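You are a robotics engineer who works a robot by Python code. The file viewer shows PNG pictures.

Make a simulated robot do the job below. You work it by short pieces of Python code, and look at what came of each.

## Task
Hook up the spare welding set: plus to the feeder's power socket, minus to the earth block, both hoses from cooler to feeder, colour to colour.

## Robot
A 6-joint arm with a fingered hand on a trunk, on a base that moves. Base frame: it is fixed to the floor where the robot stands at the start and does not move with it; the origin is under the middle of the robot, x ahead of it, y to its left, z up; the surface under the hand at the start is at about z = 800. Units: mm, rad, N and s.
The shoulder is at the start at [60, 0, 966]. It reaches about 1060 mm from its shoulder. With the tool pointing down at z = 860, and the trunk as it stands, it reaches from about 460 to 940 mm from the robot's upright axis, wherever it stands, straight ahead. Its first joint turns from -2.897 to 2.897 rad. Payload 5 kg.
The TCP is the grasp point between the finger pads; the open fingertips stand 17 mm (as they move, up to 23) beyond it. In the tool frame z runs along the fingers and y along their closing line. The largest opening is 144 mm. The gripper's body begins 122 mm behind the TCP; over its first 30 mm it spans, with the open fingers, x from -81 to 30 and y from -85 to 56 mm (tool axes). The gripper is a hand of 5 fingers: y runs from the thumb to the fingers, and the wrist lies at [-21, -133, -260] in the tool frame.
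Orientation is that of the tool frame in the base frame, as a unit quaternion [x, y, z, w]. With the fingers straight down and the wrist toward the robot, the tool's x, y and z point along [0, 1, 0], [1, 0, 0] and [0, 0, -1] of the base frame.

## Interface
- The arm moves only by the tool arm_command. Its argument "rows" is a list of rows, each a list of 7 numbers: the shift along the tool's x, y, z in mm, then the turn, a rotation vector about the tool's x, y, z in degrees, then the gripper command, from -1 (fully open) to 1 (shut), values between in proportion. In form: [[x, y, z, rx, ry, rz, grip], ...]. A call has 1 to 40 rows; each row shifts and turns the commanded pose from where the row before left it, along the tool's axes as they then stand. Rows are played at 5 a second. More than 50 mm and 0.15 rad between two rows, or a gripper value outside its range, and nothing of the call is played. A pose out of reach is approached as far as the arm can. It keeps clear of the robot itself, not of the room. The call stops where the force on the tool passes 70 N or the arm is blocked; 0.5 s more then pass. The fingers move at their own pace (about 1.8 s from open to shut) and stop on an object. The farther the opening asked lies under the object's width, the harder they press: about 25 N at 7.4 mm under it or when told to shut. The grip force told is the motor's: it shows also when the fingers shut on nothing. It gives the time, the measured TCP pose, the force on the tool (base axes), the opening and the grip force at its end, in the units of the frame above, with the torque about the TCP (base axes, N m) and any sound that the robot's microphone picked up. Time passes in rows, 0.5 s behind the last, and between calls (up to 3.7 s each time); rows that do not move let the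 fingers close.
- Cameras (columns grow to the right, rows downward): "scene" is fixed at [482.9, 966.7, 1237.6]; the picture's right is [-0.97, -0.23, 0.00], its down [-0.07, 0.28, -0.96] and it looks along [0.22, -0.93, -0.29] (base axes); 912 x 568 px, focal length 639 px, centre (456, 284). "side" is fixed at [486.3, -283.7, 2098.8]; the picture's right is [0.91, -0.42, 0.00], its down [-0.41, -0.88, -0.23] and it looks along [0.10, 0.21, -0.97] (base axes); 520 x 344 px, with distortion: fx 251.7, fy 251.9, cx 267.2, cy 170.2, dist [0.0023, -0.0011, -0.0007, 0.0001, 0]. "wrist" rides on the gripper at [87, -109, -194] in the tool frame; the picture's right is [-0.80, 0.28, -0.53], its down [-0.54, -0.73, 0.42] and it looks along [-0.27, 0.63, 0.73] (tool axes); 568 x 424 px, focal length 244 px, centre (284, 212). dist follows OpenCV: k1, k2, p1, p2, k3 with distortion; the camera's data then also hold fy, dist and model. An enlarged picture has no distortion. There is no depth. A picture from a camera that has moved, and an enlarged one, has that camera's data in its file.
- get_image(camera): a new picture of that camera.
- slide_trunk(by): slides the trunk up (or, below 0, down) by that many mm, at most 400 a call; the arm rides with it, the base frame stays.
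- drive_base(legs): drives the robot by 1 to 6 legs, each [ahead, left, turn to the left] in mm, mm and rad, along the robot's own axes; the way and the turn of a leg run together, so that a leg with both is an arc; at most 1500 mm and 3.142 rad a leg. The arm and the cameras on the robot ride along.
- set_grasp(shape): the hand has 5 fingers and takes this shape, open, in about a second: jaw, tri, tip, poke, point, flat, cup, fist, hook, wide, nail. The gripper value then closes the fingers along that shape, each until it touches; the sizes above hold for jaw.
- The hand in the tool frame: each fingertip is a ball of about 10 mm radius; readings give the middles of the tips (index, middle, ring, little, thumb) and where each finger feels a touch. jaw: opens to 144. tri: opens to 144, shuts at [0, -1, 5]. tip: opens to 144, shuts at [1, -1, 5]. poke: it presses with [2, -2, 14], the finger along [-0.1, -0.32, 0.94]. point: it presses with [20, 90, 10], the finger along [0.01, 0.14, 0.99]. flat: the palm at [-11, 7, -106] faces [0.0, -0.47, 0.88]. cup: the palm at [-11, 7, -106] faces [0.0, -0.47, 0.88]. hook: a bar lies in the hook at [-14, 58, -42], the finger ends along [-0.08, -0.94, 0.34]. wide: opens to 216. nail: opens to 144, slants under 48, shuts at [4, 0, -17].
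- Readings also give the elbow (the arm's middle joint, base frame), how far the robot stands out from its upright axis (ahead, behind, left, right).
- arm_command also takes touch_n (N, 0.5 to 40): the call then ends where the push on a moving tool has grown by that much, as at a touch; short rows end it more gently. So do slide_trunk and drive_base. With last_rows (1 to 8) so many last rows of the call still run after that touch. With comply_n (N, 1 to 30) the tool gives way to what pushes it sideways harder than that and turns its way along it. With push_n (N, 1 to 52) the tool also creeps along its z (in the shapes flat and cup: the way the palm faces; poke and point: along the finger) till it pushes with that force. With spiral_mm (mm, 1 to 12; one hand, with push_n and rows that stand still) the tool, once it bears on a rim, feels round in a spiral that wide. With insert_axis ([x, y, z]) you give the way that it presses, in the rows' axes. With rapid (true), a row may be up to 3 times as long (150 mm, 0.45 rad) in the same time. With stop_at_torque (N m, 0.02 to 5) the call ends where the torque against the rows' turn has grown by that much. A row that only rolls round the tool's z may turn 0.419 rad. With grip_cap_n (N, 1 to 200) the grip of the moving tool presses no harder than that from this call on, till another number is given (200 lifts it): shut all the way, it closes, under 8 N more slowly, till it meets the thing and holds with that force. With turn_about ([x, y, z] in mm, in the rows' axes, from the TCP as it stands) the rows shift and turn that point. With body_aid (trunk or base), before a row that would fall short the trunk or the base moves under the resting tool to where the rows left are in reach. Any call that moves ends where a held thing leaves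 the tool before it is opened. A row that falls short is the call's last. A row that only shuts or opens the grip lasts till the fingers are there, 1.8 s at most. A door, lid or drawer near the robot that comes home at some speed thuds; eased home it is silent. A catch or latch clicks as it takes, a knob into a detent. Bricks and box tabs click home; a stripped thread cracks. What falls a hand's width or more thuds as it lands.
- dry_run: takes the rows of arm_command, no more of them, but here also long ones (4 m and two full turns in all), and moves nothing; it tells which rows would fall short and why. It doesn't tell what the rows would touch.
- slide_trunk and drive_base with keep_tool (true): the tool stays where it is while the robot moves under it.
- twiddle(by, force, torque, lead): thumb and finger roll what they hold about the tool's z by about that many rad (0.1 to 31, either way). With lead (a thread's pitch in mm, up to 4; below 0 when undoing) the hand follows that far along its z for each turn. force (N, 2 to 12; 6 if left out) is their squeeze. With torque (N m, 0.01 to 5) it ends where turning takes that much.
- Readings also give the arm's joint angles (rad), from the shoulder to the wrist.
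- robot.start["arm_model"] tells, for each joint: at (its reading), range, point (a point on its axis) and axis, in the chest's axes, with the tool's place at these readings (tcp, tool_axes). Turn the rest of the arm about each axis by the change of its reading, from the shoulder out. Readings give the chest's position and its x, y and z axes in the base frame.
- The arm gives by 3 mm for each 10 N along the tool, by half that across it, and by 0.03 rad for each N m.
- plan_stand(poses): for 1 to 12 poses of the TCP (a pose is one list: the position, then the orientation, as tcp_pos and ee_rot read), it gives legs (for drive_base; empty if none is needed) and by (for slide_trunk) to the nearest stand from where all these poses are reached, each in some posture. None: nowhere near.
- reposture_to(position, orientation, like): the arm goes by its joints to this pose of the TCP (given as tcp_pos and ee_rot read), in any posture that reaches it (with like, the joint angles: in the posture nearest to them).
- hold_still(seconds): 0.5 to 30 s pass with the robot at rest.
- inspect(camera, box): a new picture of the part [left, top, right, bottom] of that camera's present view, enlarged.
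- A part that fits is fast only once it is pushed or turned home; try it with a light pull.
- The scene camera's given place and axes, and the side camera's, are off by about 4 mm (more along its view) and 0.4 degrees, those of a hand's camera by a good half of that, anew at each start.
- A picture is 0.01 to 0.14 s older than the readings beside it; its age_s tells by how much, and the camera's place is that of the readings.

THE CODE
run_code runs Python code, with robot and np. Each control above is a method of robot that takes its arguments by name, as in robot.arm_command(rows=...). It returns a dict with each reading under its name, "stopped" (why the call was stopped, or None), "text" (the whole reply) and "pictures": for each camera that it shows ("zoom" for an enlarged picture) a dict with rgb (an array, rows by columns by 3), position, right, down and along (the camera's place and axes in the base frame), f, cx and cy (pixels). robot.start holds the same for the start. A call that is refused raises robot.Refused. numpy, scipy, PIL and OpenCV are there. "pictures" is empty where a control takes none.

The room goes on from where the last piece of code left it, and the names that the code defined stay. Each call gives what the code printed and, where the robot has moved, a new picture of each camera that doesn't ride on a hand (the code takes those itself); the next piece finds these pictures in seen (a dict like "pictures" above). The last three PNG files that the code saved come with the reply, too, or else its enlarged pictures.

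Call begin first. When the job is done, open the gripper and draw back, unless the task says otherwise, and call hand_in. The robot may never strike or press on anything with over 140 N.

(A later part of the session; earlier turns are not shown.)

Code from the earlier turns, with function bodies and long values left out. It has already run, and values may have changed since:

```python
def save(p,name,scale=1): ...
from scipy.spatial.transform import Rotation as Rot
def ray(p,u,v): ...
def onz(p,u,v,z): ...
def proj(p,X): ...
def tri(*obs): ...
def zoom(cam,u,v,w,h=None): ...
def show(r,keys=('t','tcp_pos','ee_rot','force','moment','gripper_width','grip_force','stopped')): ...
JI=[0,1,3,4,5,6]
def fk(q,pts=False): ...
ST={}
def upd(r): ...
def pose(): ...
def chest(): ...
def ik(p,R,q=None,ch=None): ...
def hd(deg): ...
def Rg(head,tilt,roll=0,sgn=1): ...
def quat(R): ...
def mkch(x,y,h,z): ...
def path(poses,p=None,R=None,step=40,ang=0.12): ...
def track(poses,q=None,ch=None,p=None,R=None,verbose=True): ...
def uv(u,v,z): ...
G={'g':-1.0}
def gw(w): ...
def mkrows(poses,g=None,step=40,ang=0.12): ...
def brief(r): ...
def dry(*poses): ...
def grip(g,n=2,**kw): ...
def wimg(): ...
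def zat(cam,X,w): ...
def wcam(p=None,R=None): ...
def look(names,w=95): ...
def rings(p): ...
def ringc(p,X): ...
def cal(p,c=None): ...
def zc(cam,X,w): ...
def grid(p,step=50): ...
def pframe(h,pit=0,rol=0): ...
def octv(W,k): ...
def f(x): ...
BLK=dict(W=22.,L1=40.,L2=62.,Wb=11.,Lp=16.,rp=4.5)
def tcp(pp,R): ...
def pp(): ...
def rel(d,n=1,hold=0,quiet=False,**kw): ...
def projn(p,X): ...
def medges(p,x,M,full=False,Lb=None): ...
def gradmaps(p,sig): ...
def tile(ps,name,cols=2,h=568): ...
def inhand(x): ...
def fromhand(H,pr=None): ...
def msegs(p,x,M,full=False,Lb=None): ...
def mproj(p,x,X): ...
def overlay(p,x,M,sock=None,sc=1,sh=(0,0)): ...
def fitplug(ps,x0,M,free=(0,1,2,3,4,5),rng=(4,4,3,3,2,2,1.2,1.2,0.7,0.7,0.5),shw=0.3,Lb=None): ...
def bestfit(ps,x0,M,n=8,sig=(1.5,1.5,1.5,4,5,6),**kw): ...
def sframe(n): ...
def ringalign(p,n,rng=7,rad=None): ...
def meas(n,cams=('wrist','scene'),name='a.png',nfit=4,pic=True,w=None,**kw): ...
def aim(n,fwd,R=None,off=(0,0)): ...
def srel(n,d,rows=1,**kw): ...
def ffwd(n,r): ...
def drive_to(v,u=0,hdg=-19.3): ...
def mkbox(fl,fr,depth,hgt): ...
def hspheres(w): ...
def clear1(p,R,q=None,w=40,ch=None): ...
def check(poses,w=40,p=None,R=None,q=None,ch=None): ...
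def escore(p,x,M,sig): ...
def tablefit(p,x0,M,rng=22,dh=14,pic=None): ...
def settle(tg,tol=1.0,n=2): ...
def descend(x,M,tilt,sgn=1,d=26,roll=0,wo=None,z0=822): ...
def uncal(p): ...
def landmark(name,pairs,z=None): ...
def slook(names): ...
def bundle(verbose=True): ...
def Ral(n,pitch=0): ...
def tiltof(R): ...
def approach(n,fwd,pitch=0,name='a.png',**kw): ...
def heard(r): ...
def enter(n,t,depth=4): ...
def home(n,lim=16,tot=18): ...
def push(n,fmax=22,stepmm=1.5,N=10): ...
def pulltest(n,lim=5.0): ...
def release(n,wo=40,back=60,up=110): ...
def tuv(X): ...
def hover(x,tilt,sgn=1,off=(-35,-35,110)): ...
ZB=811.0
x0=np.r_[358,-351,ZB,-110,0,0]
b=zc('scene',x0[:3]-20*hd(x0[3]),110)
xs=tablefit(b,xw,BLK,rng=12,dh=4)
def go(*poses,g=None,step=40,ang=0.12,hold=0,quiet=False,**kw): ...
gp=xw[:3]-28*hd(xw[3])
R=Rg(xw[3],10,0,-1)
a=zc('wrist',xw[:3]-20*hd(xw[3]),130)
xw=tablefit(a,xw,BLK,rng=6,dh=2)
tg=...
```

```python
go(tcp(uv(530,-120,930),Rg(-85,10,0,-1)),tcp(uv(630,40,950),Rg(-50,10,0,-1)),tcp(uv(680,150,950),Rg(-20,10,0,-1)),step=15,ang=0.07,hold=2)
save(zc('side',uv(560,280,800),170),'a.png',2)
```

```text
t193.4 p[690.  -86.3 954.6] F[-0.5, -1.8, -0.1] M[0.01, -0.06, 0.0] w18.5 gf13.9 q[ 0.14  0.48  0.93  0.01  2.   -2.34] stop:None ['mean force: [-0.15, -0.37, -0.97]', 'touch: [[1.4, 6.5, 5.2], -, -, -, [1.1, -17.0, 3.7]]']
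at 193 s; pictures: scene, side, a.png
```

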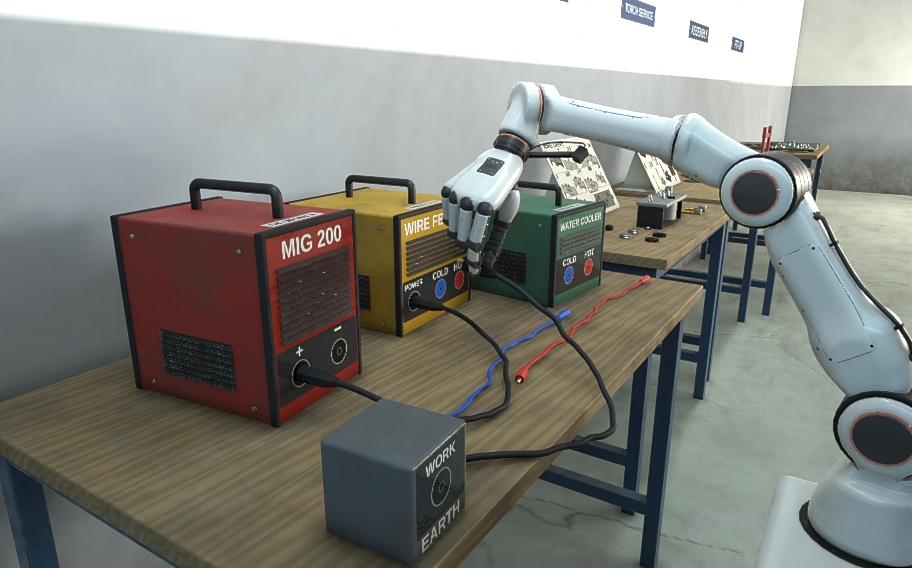

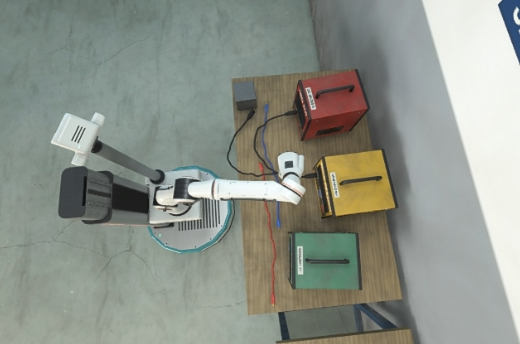

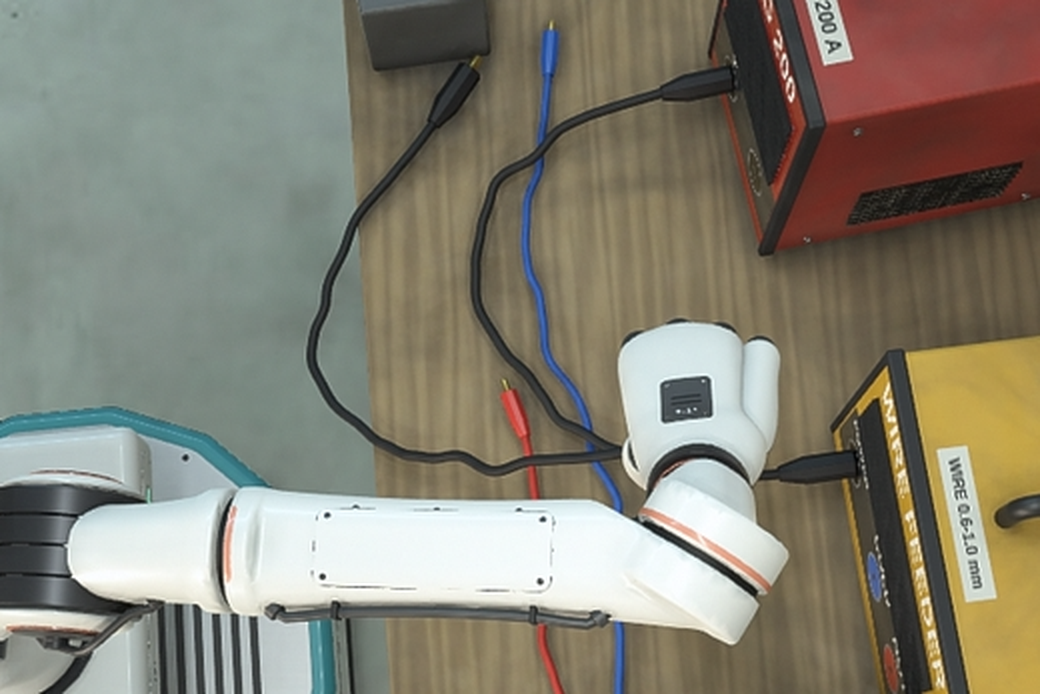

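```python
tg=[tcp(uv(705,230,920),Rg(-2,10,0,-1)),tcp(uv(705,265,870),Rg(2,10,0,-1)),tcp(uv(705,265,832),Rg(2,10,0,-1))]
check(tg,22);dry(*tg)
go(*tg,step=12,ang=0.06,hold=1)
r=rel([0,0,-24],n=14,touch_n=2.5,quiet=True);print(pp())
tile([zc('side',uv(560,350,800),150),zc('scene',uv(600,350,800),300)],'a.png')
```

```text
q [-0.05  0.71  0.86  0.01  1.99 -2.59] maxdq 0.14 ikerr 0.0 min|j6| 1.99 {'mig': (37, 'pip'), 'feed': (63, 'wrist'), 'table': (77, 'dip')}
every row is in reach
fingertips at the last pose, as now bent (base frame): [[751.0, 32.0, 833.0], [750.0, 16.0, 923.0], [771.0, 14.0, 936.0], [787.0, 13.0, 945.0], [753.0, -6.0, 834.0]]
t197.7 p[752.   19.6 837.6] F[-0.2, -0.9, -0.1] M[0.01, 0.04, 0.03] w18.4 gf6.4 q[-0.05  0.71  0.86 -0.01  2.01 -2.6 ] stop:None ['touch: [[1.1, 4.8, 5.1], -, -, -, [0.0, -17.0, 3.9]]']
[752.57  18.69 813.46]
at 201 s; pictures: scene, side, a.png
```

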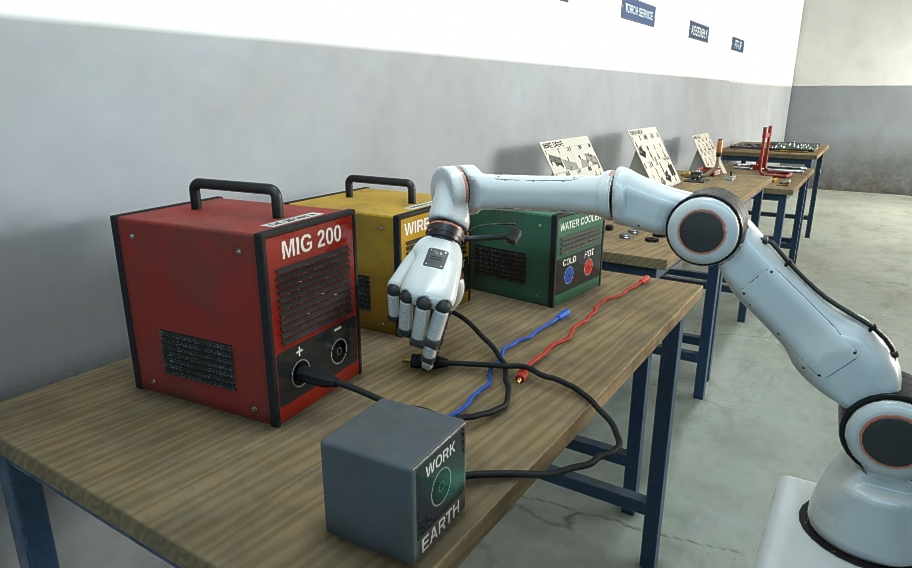

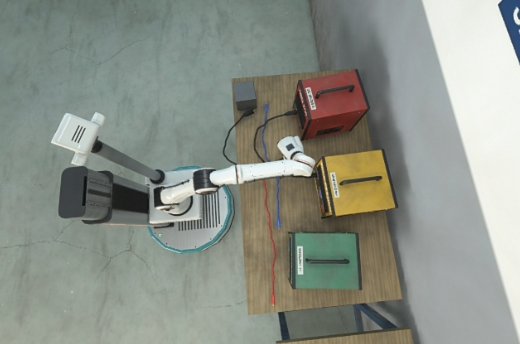

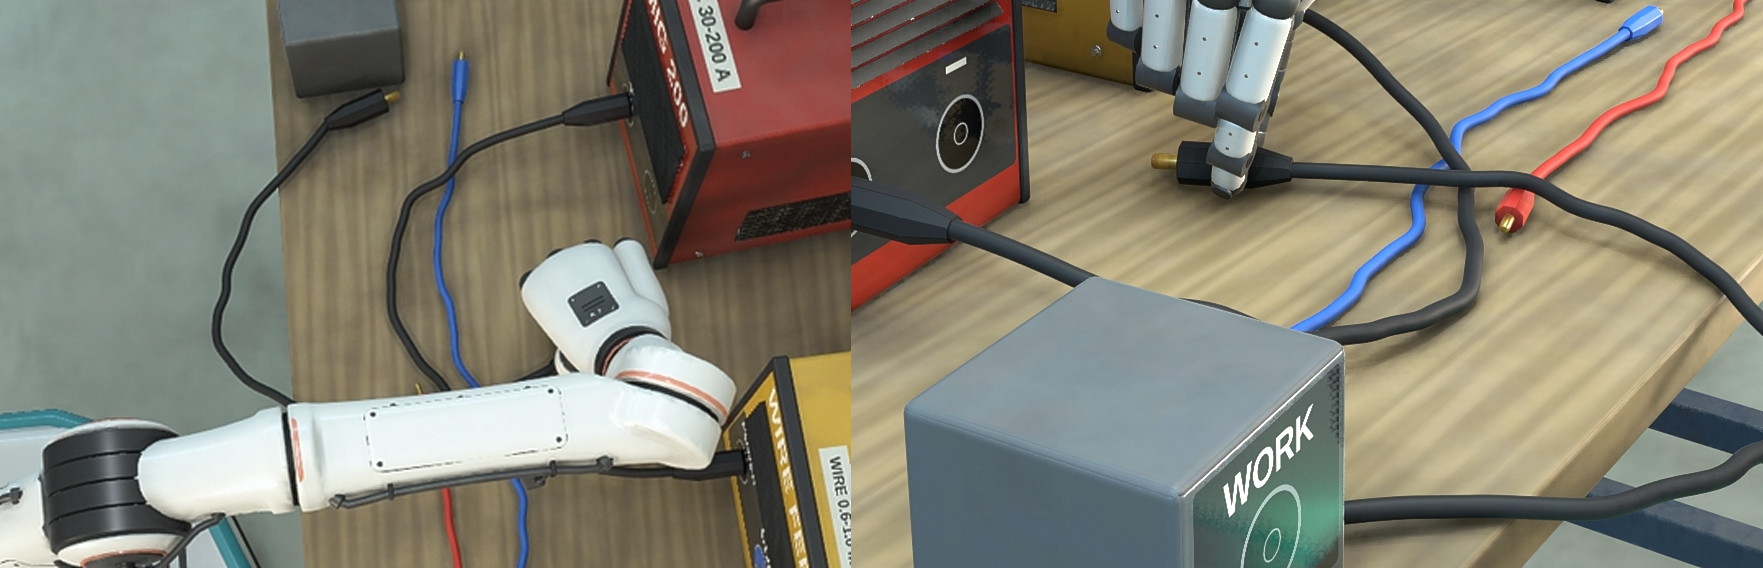

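```python
tg=[tcp(uv(700,265,880),Rg(0,10,0,-1)),tcp(uv(700,130,940),Rg(-35,10,0,-1)),tcp(uv(660,-20,940),Rg(-75,10,0,-1)),tcp(uv(570,-130,920),Rg(-95,10,0,-1)),tcp(uv(545,-200,920),Rg(-100,10,0,-1))]
check(tg,22);dry(*tg)
go(*tg[:4],step=15,ang=0.07,hold=1)
save(zc('side',uv(560,280,800),170),'a.png',2)
```

```text
q [ 0.71  0.02  1.61  0.13  1.17 -1.39] maxdq 0.10 ikerr 0.0 min|j6| 1.14 {'mig': (38, 'pip'), 'feed': (59, 'pip'), 'cool': (6, 'pip')}
every row is in reach
fingertips at the last pose, as now bent (base frame): [[460.0, -370.0, 916.0], [445.0, -366.0, 1007.0], [438.0, -387.0, 1020.0], [435.0, -402.0, 1031.0], [422.0, -365.0, 918.0]]
t209.2 p[ 494.3 -310.7  921.8] F[0.1, 0.0, -0.7] M[-0.04, -0.01, 0.0] w15.5 gf13.8 q[ 0.57 -0.02  1.66  0.12  1.15 -1.34] stop:None ['touch: [[1.8, 4.2, 5.2], -, -, -, [0.8, -17.2, 3.7]]']
at 209 s; pictures: scene, side, a.png
```

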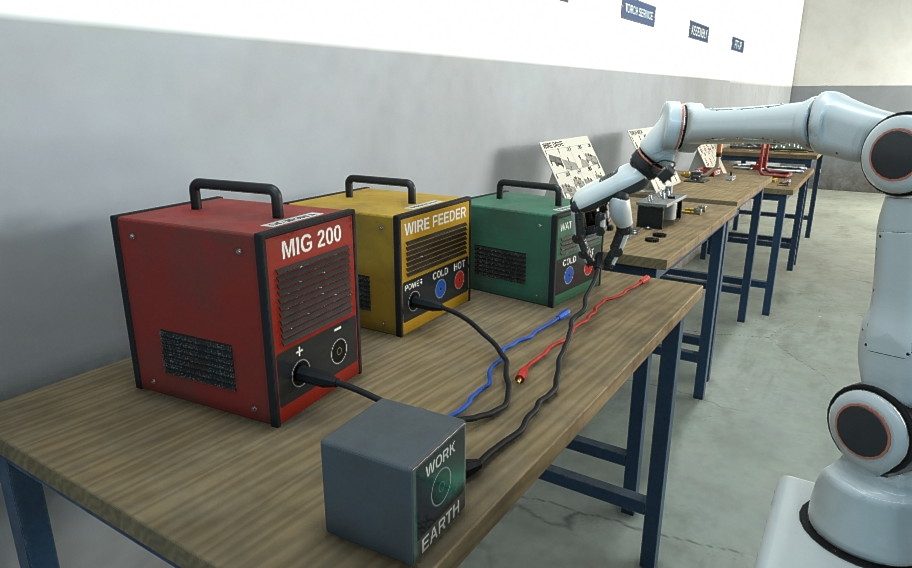

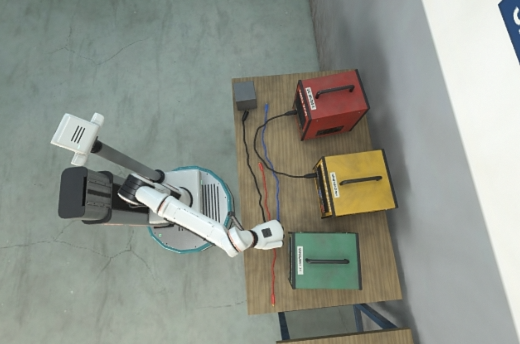

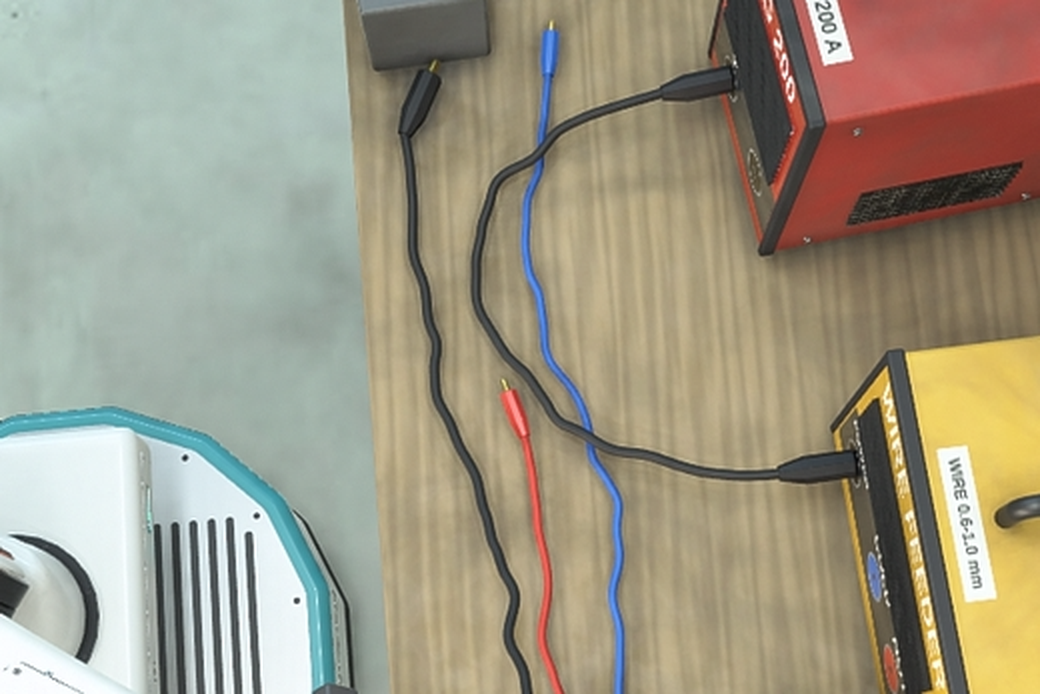

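```python
tile([zc('wrist',pp(),130),zc('scene',pp(),110)],'a.png');print(ST['fingertips'],clear1(*pose(),np.array(ST['joint angles']),20))
```

```text
[[2.4, 11.8, 6.9], [-11.6, -3.2, -84.0], [-36.7, -5.6, -92.2], [-53.3, -7.4, -100.7], [1.1, -26.0, 4.2]] {'mig': (np.float64(443.1970042046182), 'mcp'), 'feed': (np.float64(210.2763675833209), 'mcp'), 'cool': (np.float64(30.82763347931155), 'pip'), 'earth': (np.float64(576.0325383970254), 'elbow'), 'table': (np.float64(161.25969448366618), 'dip')}
at 209 s; pictures: a.png
```

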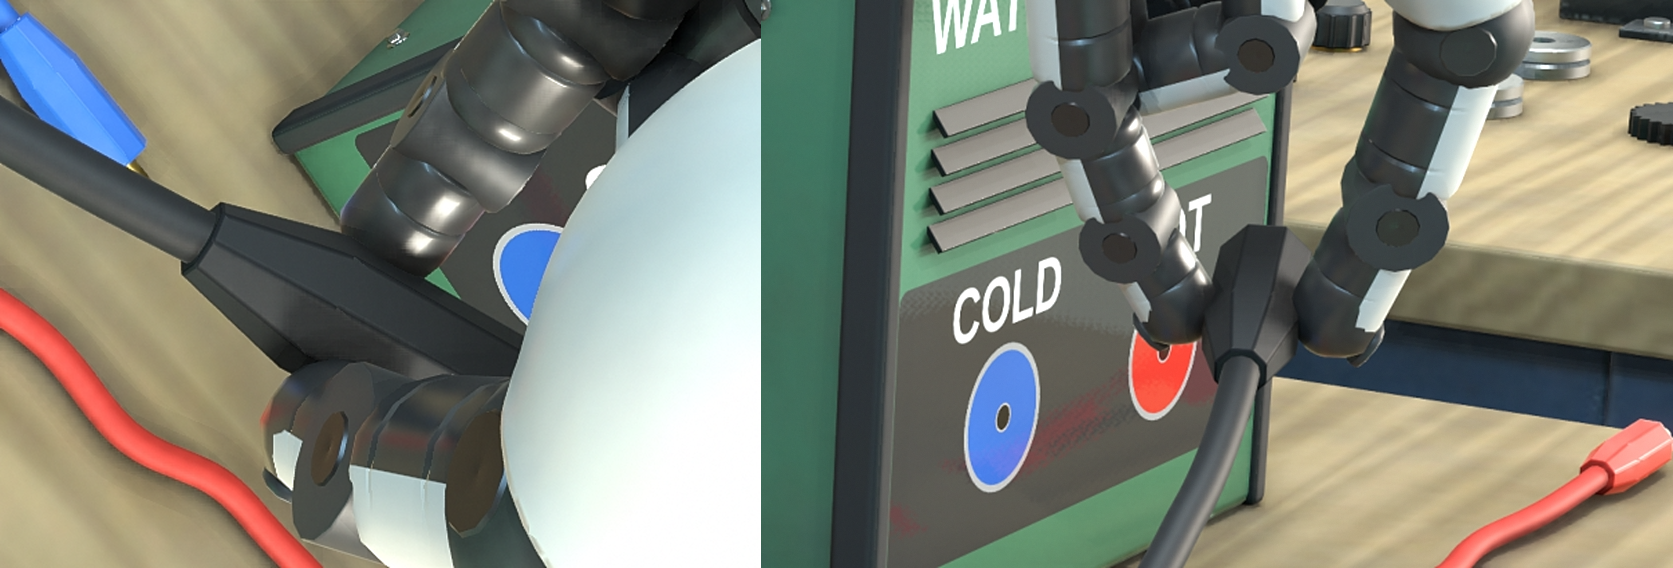

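```python
def check(poses,w=40,p=None,R=None,q=None,ch=None,lim=None):
    q=np.array(ST['joint angles'] if q is None else q,float);best={};mx=0;me=0;m6=9;m2=9
    for a,B in path(poses,p,R,step=30,ang=0.15):
        q1,e=ik(a,B,q,ch);mx=max(mx,np.abs(q1-q).max());me=max(me,e);q=q1;m6=min(m6,abs(q[5]));m2=min(m2,q[1])
        for k,v in clear1(a,B,q,w,ch).items(): best[k]=min(best.get(k,(9999,'')),v)
    print('q',q[JI],'maxdq %.2f ikerr %.1f min|j6| %.2f minj2 %.2f'%(mx,me,m6,m2),{k:(round(v[0]),v[1]) for k,v in best.items() if v[0]<60})
    if lim is not None and (me>1 or min(v[0] for v in best.values())<lim): raise RuntimeError('not clear')
    return q
def sgo(*tg,lim=15,**kw):
    check(tg,max(ST['gripper_width'],22),lim=lim);return go(*tg,**kw)
sgo(tcp(uv(545,-220,920),Rg(-100,10,0,-1)),step=12,hold=1)
i1=zc('side',uv(560,330,800),170)
sgo(tcp(uv(560,-110,1000),Rg(-90,10,0,-1)),tcp(uv(640,30,1020),Rg(-55,10,0,-1)),tcp(uv(715,120,990),Rg(-20,10,0,-1)),step=15,ang=0.07,hold=1)
i2=zc('side',uv(560,330,800),170)
tile([i1,i2],'a.png')
```

```text
q [ 0.74  0.06  1.57  0.14  1.2  -1.43] maxdq 0.04 ikerr 0.0 min|j6| 1.16 minj2 -0.00 {'cool': (35, 'pip')}
t211.1 p[ 441.8 -388.8  926.6] F[0.4, -0.2, -1.6] M[-0.01, -0.02, -0.04] w15.4 gf14.6 q[ 0.74  0.05  1.56  0.14  1.2  -1.43] stop:None ['touch: [[2.0, 4.9, 4.2], -, -, -, [1.3, -17.5, 3.6]]']
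q [ 0.18  0.86  0.21 -0.25  2.47 -2.45] maxdq 0.37 ikerr 4.9 min|j6| 1.24 minj2 -0.02 {'cool': (48, 'pip')}
Traceback (most recent call last):
  File "code48", line 13, in <module>
    sgo(tcp(uv(560,-110,1000),Rg(-90,10,0,-1)),tcp(uv(640,30,1020),Rg(-55,10,0,-1)),tcp(uv(715,120,990),Rg(-20,10,0,-1)),step=15,ang=0.07,hold=1)
    ~~~^^^^^^^^^^^^^^^^^^^^^^^^^^^^^^^^^^^^^^^^^^^^^^^^^^^^^^^^^^^^^^^^^^^^^^^^^^^^^^^^^^^^^^^^^^^^^^^^^^^^^^^^^^^^^^^^^^^^^^^^^^^^^^^^^^^^^^^^^^
  File "code48", line 10, in sgo
    check(tg,max(ST['gripper_width'],22),lim=lim);return go(*tg,**kw)
    ~~~~~^^^^^^^^^^^^^^^^^^^^^^^^^^^^^^^^^^^^^^^^
  File "code48", line 7, in check
    if lim is not None and (me>1 or min(v[0] for v in best.values())<lim): raise RuntimeError('not clear')
                                                                           ^^^^^^^^^^^^^^^^^^^^^^^^^^^^^^^
RuntimeError: not clear
at 211 s; pictures: scene, side, 319_zoom.png
```

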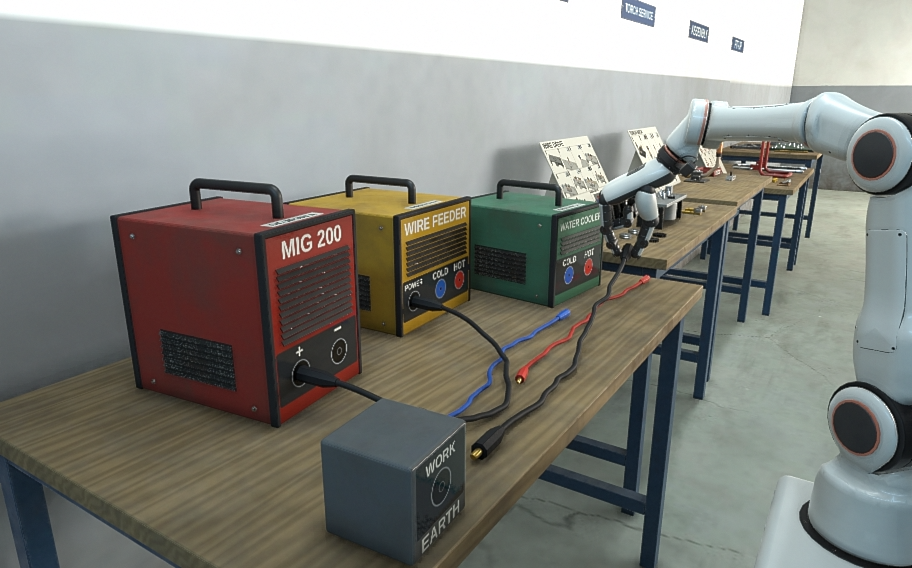

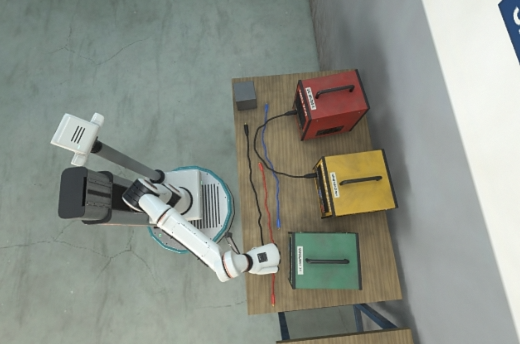

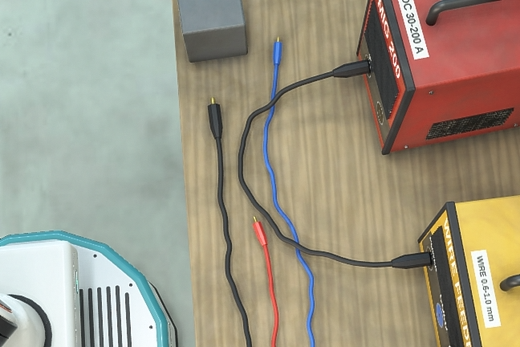

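```python
sgo(tcp(uv(560,-120,940),Rg(-95,10,0,-1)),tcp(uv(600,-20,940),Rg(-75,10,0,-1)),tcp(uv(690,-10,900),Rg(-60,10,0,-1)),tcp(uv(695,-15,835),Rg(-60,10,0,-1)),step=12,ang=0.06,hold=1)
r=rel([0,0,-26],n=14,touch_n=2.5,quiet=True);print(pp(),ST['gripper_width'])
tile([zc('side',uv(560,250,800),170),zc('scene',uv(600,150,800),300)],'a.png')
```

```text
q [ 0.36  0.34  1.42  0.28  1.26 -1.85] maxdq 0.09 ikerr 0.0 min|j6| 1.19 minj2 -0.06 {'cool': (34, 'pip')}
t218.2 p[ 651.6 -243.   839.6] F[0.1, -0.7, -0.3] M[0.02, 0.01, -0.01] w16.8 gf6.6 q[ 0.36  0.34  1.42  0.28  1.26 -1.84] stop:None ['touch: [[2.3, 5.2, 5.1], -, -, -, [1.7, -17.3, 3.8]]']
[ 652.74 -241.61  813.66] 14.9
at 222 s; pictures: scene, side, a.png
```

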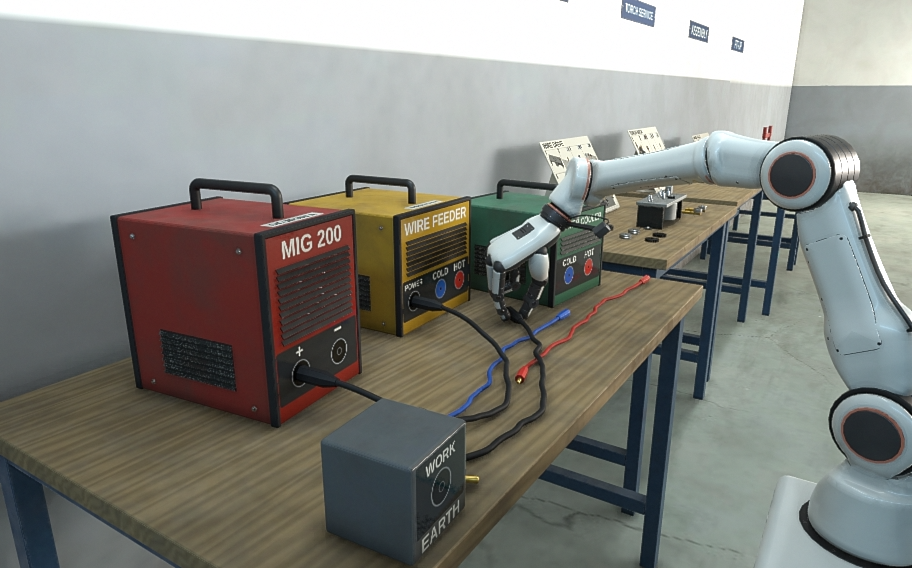

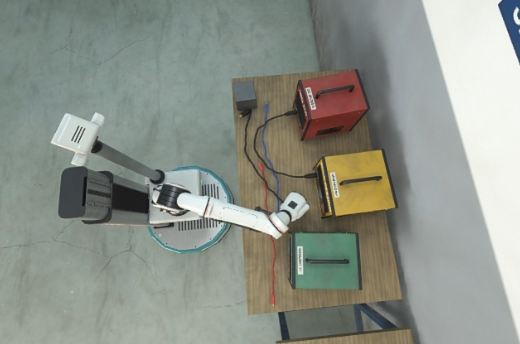

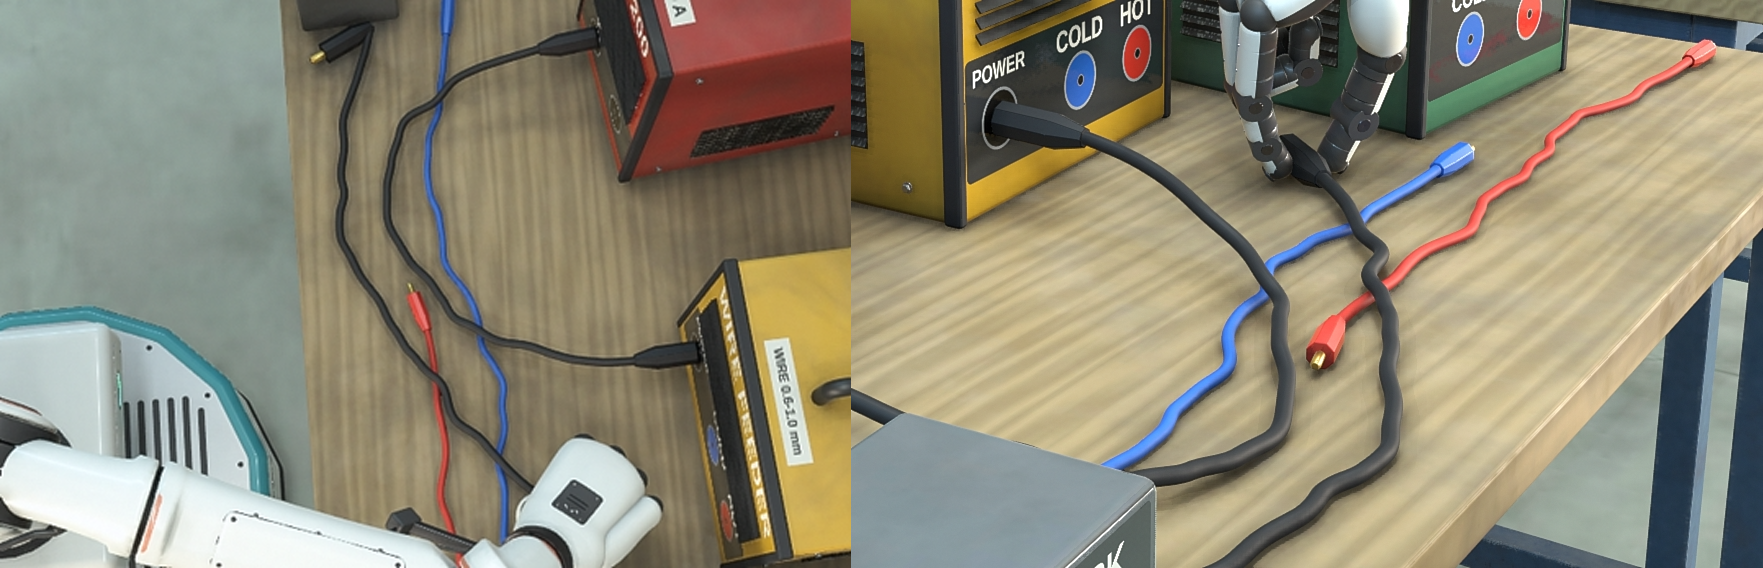

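```python
sgo(tcp(uv(695,-15,900),Rg(-62,10,0,-1)),step=12)
ims=[]
for by in (100,70):
    r=upd(robot.slide_trunk(by=by));brief(r);ims.append(zc('side',uv(560,330,800),170))
tile(ims,'a.png');save(zc('scene',pp(),140),'b.png')
```

```text
q [ 0.35  0.32  1.28  0.18  1.39 -1.76] maxdq 0.07 ikerr 0.0 min|j6| 1.27 minj2 0.32 {'cool': (43, 'palm')}
t223.8 p[ 650.6 -245.   905.1] F[-0.1, 0.5, -0.5] M[-0.02, -0.01, -0.03] w15.9 gf13.6 q[ 0.36  0.32  1.27  0.18  1.4  -1.77] stop:None ['touch: [[2.4, 6.2, 5.1], -, -, -, [1.3, -15.3, 4.5]]']
t225.5 p[ 651.1 -244.9 1004.4] F[-0.1, 0.0, -0.9] M[-0.05, -0.04, -0.04] w15.9 gf14.0 q[ 0.36  0.33  1.27  0.18  1.4  -1.77] stop:None ['touch: [[1.6, 5.8, 5.8], -, -, -, [1.2, -15.9, 4.1]]']
t226.9 p[ 650.4 -244.5 1075.5] F[0.3, -0.1, -1.0] M[-0.05, -0.01, 0.0] w16.3 gf14.2 q[ 0.36  0.32  1.28  0.18  1.4  -1.77] stop:None ['touch: [[1.8, 6.6, 5.3], -, -, -, [0.9, -16.4, 3.9]]']
at 227 s; pictures: scene, side, a.png, b.png
```

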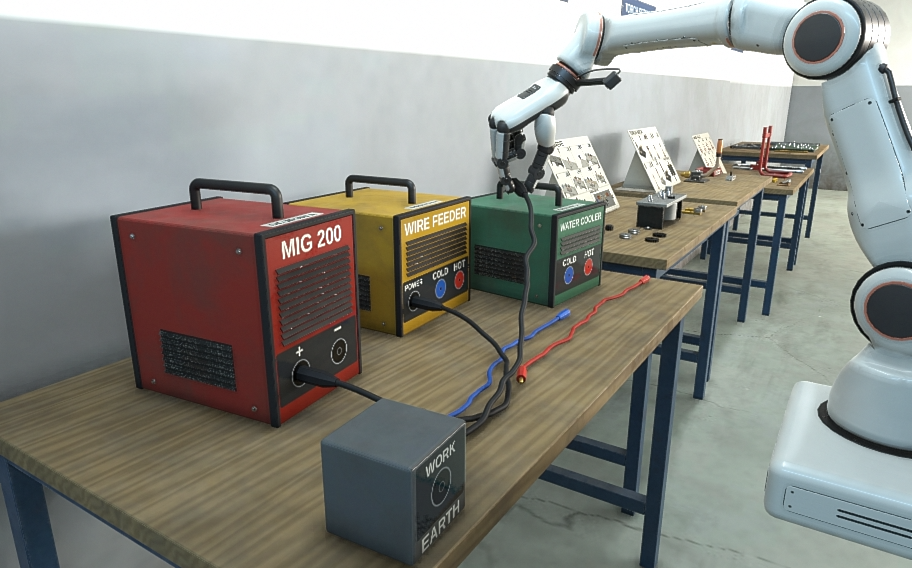

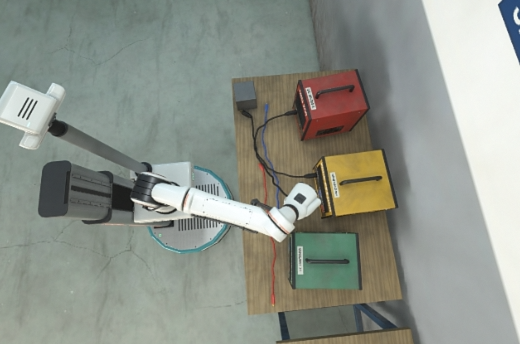

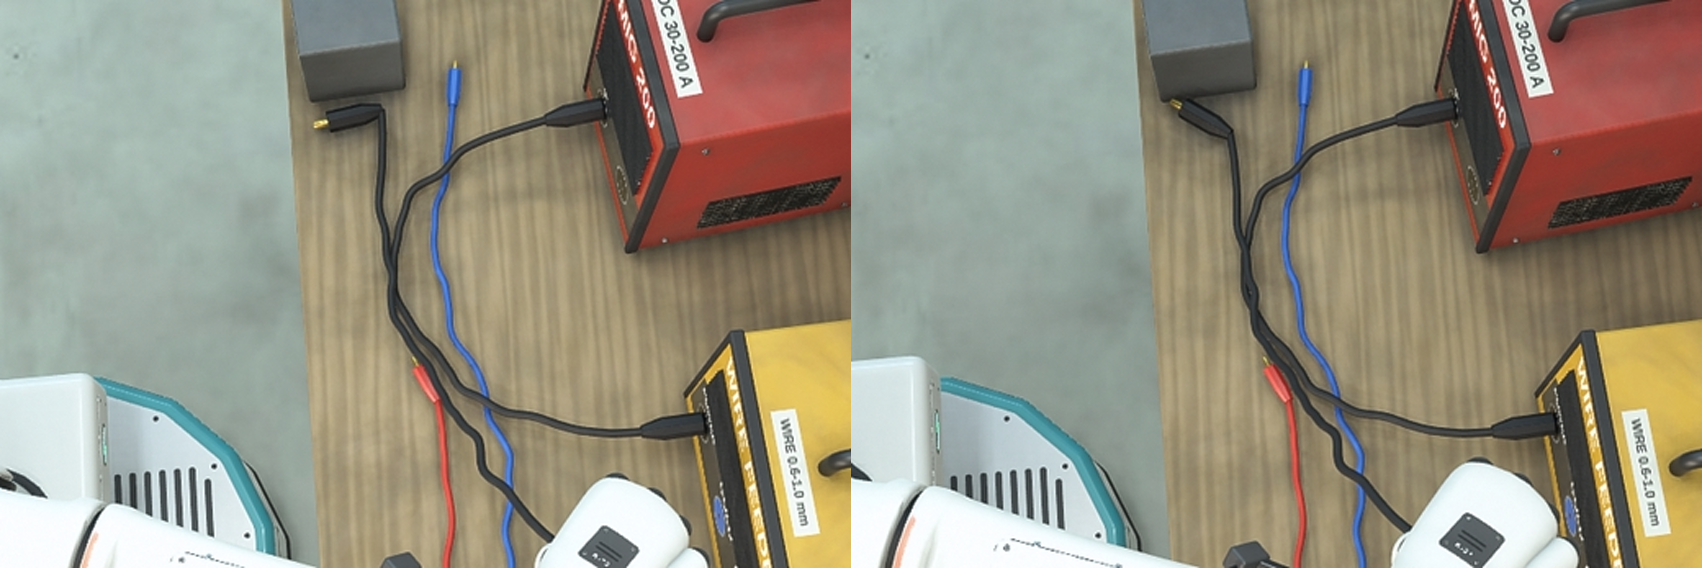

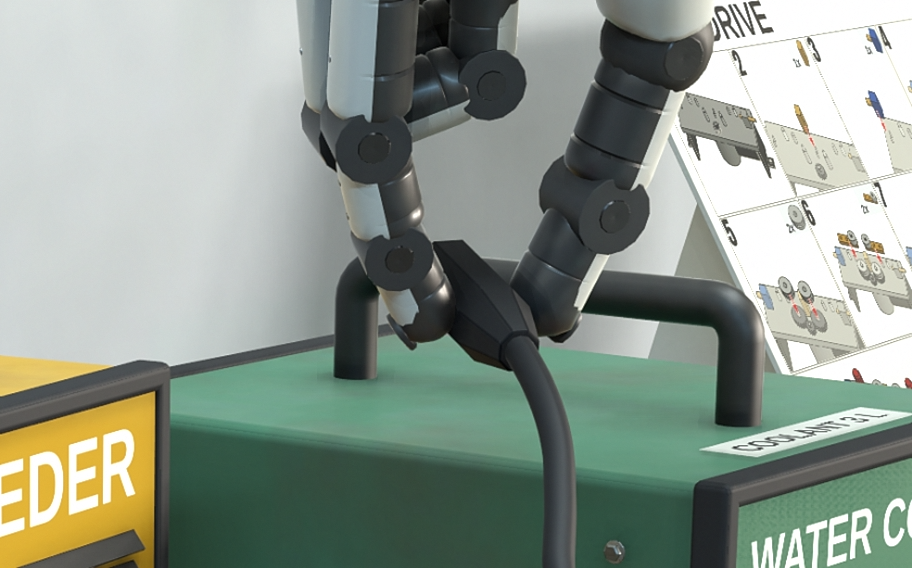

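```python
sgo(tcp(uv(695,-105,1075),Rg(-62,10,0,-1)),step=12,hold=1)
i1=zc('side',uv(560,330,800),170)
sgo(tcp(uv(700,-70,1060),Rg(-5,10,0,-1)),step=12,ang=0.06,hold=1)
i2=zc('side',uv(560,330,800),170)
tile([i1,i2],'a.png')
check([tcp(uv(730,-20,980),Rg(0,15,0,-1)),tcp(uv(740,0,900),Rg(0,15,0,-1)),tcp(uv(740,0,815),Rg(-5,15,0,-1))],22)
```

```text
q [ 0.5   0.45  1.08  0.14  1.56 -1.91] maxdq 0.07 ikerr 0.0 min|j6| 1.45 minj2 0.36 {}
t229.6 p[ 621.9 -329.3 1080.4] F[-0.1, -0.1, -0.8] M[-0.05, -0.02, -0.06] w16.3 gf13.7 q[ 0.5   0.44  1.1   0.15  1.55 -1.91] stop:None ['touch: [[1.8, 6.0, 4.8], -, -, -, [1.3, -15.9, 4.4]]']
q [ 0.43  0.81  0.56 -0.29  2.45 -3.  ] maxdq 0.29 ikerr 36.4 min|j6| 1.69 minj2 0.51 {}
Traceback (most recent call last):
  File "code51", line 3, in <module>
    sgo(tcp(uv(700,-70,1060),Rg(-5,10,0,-1)),step=12,ang=0.06,hold=1)
    ~~~^^^^^^^^^^^^^^^^^^^^^^^^^^^^^^^^^^^^^^^^^^^^^^^^^^^^^^^^^^^^^^
  File "code48", line 10, in sgo
    check(tg,max(ST['gripper_width'],22),lim=lim);return go(*tg,**kw)
    ~~~~~^^^^^^^^^^^^^^^^^^^^^^^^^^^^^^^^^^^^^^^^
  File "code48", line 7, in check
    if lim is not None and (me>1 or min(v[0] for v in best.values())<lim): raise RuntimeError('not clear')
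                                                                           ^^^^^^^^^^^^^^^^^^^^^^^^^^^^^^^
RuntimeError: not clear
at 230 s; pictures: scene, side, 334_zoom.png
```

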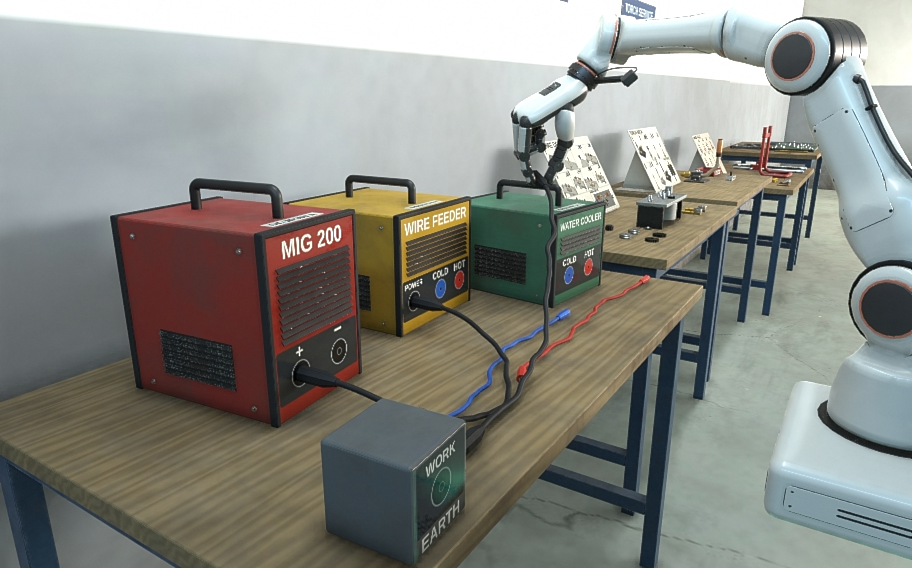

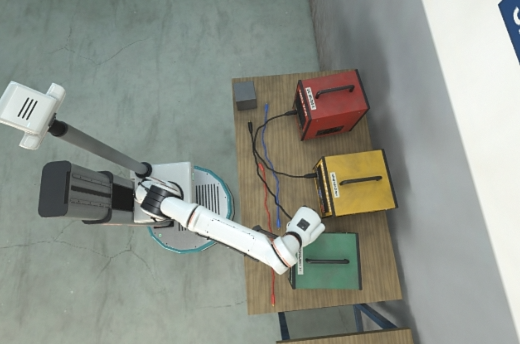

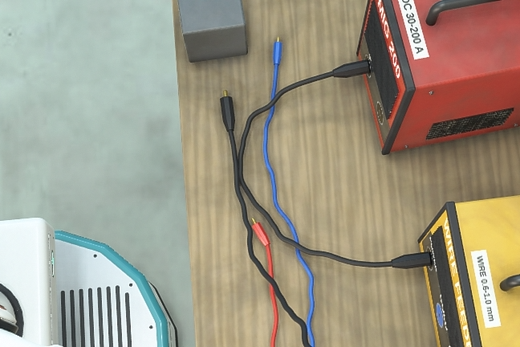

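```python
for hh,tl in [(-25,15),(-18,20),(-10,25),(-18,25)]:
    print(hh,tl);check([tcp(uv(700,-70,1060),Rg(hh-10,tl,0,-1)),tcp(uv(730,-10,990),Rg(hh,tl,0,-1)),tcp(uv(745,-5,900),Rg(hh,tl,0,-1)),tcp(uv(745,-5,815),Rg(hh,tl,0,-1))],22)
```

```text
-25 15
q [ 0.35  0.78  1.22  0.34  1.42 -2.62] maxdq 0.13 ikerr 0.0 min|j6| 1.42 minj2 0.47 {'feed': (28, 'pip'), 'cool': (12, 'wrist'), 'table': (60, 'dip')}
-18 20
q [ 0.37  0.77  1.24  0.37  1.44 -2.81] maxdq 0.14 ikerr 0.0 min|j6| 1.44 minj2 0.46 {'feed': (39, 'pip'), 'cool': (5, 'wrist'), 'table': (59, 'dip')}
-10 25
q [ 0.38  0.79  1.23  0.36  1.51 -3.  ] maxdq 0.15 ikerr 2.8 min|j6| 1.51 minj2 0.45 {'feed': (51, 'pip'), 'cool': (-5, 'wrist'), 'table': (59, 'dip')}
-18 25
q [ 0.38  0.72  1.35  0.47  1.35 -2.9 ] maxdq 0.15 ikerr 0.0 min|j6| 1.35 minj2 0.44 {'feed': (47, 'pip'), 'cool': (-1, 'wrist'), 'table': (59, 'dip')}
at 230 s; pictures: none, as the robot has not moved
```

```python
check([tcp(uv(715,-60,1050),Rg(-40,8,0,-1)),tcp(uv(735,0,960),Rg(-30,8,0,-1)),tcp(uv(740,10,900),Rg(-30,8,0,-1)),tcp(uv(740,10,815),Rg(-30,8,0,-1))],22,lim=15)
sgo(tcp(uv(715,-60,1050),Rg(-40,8,0,-1)),tcp(uv(735,0,960),Rg(-30,8,0,-1)),step=10,ang=0.05,hold=1)
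i1=zc('side',uv(560,270,800),190)
sgo(tcp(uv(740,10,850),Rg(-30,8,0,-1)),step=10,ang=0.05,hold=1)
i2=zc('side',uv(560,270,800),190)
tile([i1,i2],'a.png');save(zc('scene',pp(),140),'b.png')
```

```text
q [ 0.33  0.81  1.16  0.28  1.46 -2.44] maxdq 0.14 ikerr 0.0 min|j6| 1.46 minj2 0.51 {'feed': (21, 'pip'), 'cool': (25, 'wrist'), 'table': (59, 'dip')}
q [ 0.34  0.72  0.95  0.11  1.78 -2.39] maxdq 0.14 ikerr 0.0 min|j6| 1.66 minj2 0.51 {'feed': (29, 'pip')}
t233.7 p[ 692.9 -240.4  964.6] F[1.6, -0.4, -0.4] M[-0.02, -0.02, 0.03] w16.2 gf13.7 q[ 0.34  0.71  0.97  0.11  1.78 -2.4 ] stop:None ['touch: [[1.1, 6.4, 4.2], -, -, -, [1.1, -16.9, 3.7]]']
q [ 0.33  0.77  1.13  0.25  1.53 -2.42] maxdq 0.07 ikerr 0.0 min|j6| 1.53 minj2 0.72 {'feed': (21, 'pip'), 'cool': (52, 'wrist')}
t236.7 p[ 702.1 -236.   855.2] F[0.0, -0.1, -0.2] M[0.0, -0.01, -0.02] w16.2 gf14.1 q[ 0.33  0.77  1.13  0.25  1.53 -2.43] stop:None ['touch: [[2.2, 6.0, 5.4], -, -, -, [0.7, -16.9, 4.3]]']
at 237 s; pictures: scene, side, a.png, b.png
```

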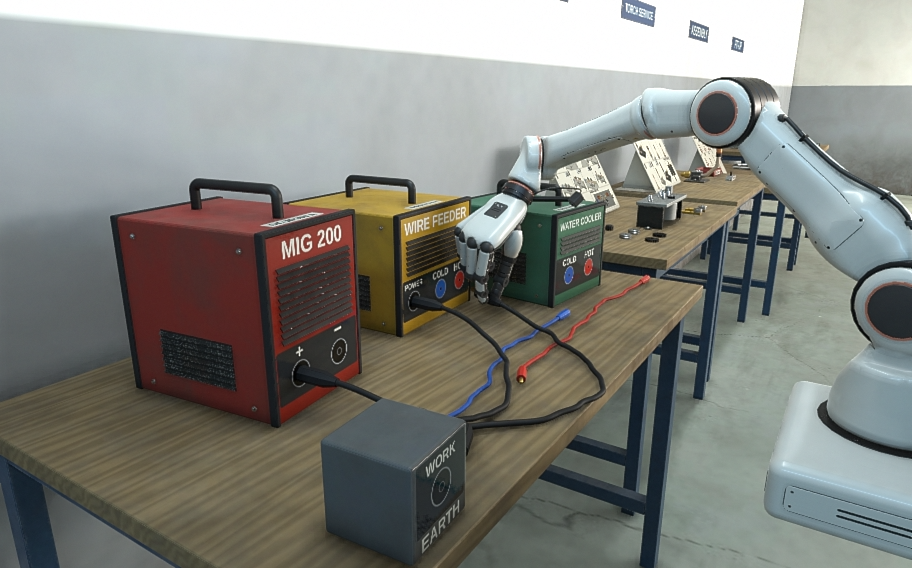

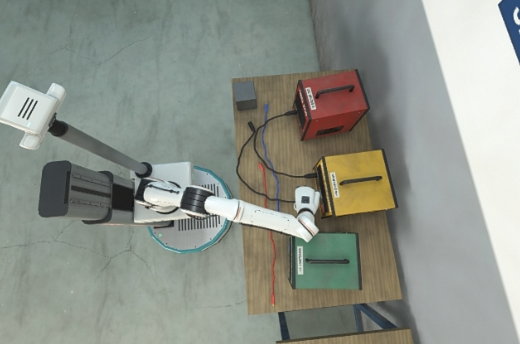

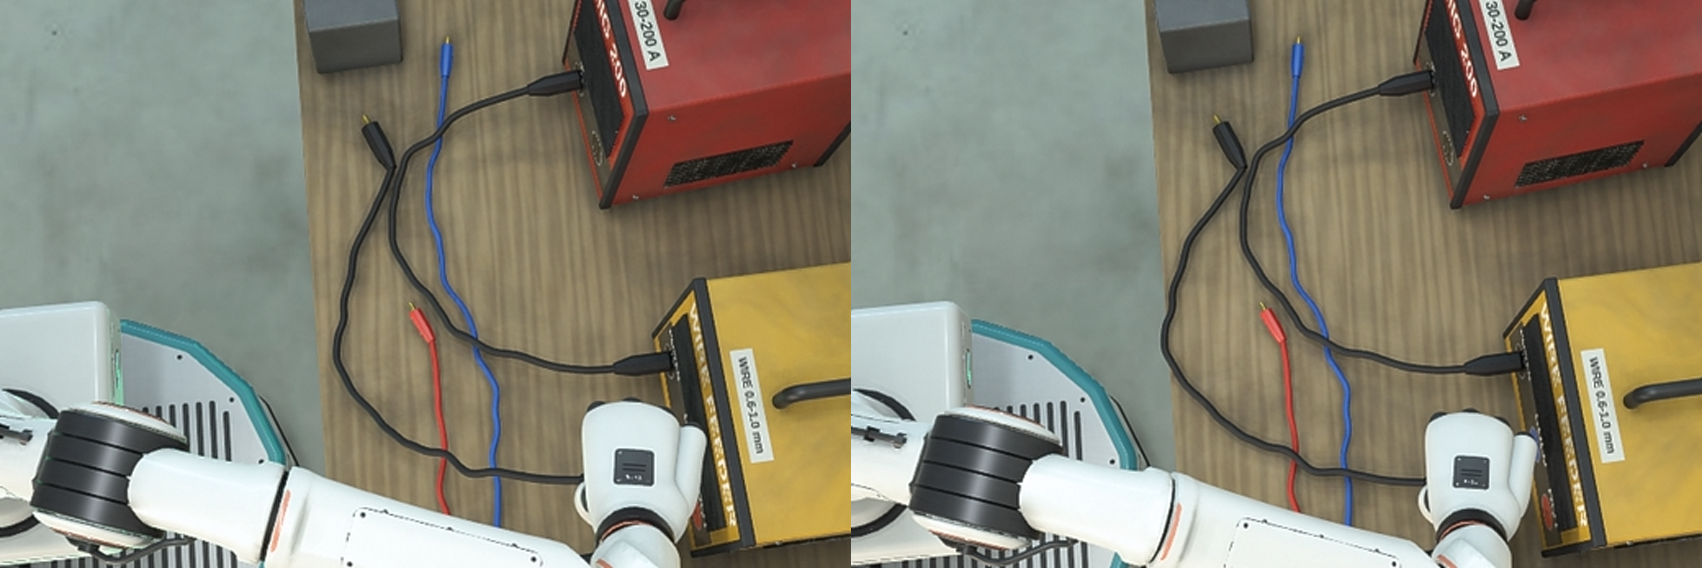

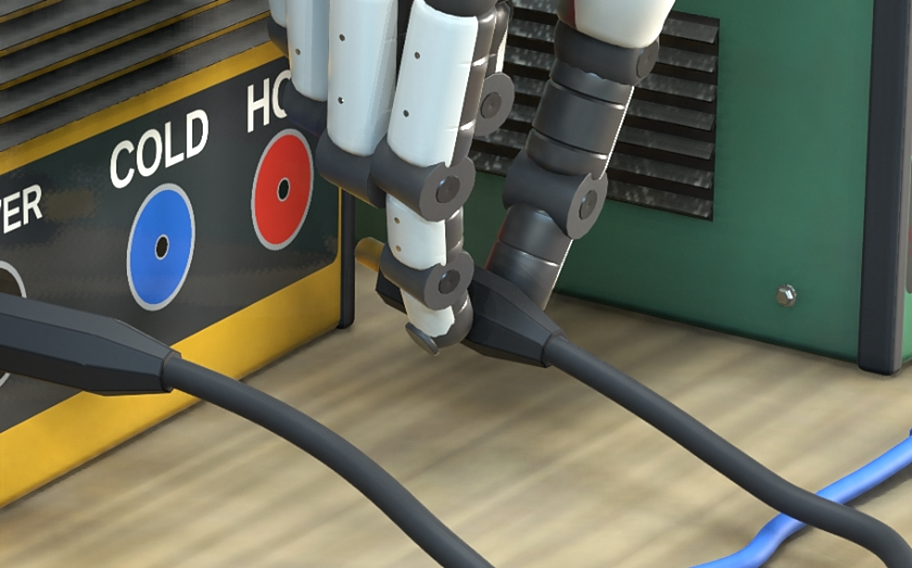

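```python
r=rel([0,0,-40],n=20,touch_n=3,quiet=True);print(pp(),ST['gripper_width'],r['force'])
if pp()[2]>817:
    r=rel([0,0,814-pp()[2]],n=6,touch_n=4,quiet=True);print(pp(),ST['gripper_width'],r['force'])
i1=zc('scene',pp(),140)
r=grip(gw(38),3)
i2=zc('scene',pp(),140)
rel(uv(-15,0,80),n=5)
sgo((uv(640,80,1000),Rg(110,0)),(uv(600,200,1020),Rg(71,0)))
tile([i1,i2],'a.png')
```

```text
[ 701.57 -234.43  813.55] 14.8 [0.9, -0.7, 0.9]
t243.4 p[ 701.7 -233.9  818.3] F[0.2, 0.5, -0.1] M[-0.03, 0.01, 0.02] w37.4 gf0.0 q[ 0.33  0.8   1.17  0.29  1.46 -2.45] stop:None ['mean force: [0.11, 0.06, 0.46]']
t244.9 p[ 686.6 -229.4  898.2] F[0.2, 0.6, -0.6] M[0.0, -0.03, -0.02] w37.4 gf0.1 q[ 0.34  0.69  1.16  0.22  1.59 -2.42] stop:None []
q [-0.19 -0.09  1.91 -0.39  0.81  0.08] maxdq 0.37 ikerr 0.0 min|j6| 0.78 minj2 -0.09 {'feed': (51, 'pip')}
t248.4 p[ 633.1  -10.2 1020.9] F[-0.2, 1.3, 0.0] M[0.02, -0.01, -0.04] w37.4 gf0.1 q[-0.19 -0.09  1.9  -0.38  0.82  0.06] stop:None []
at 248 s; pictures: scene, side, a.png
```

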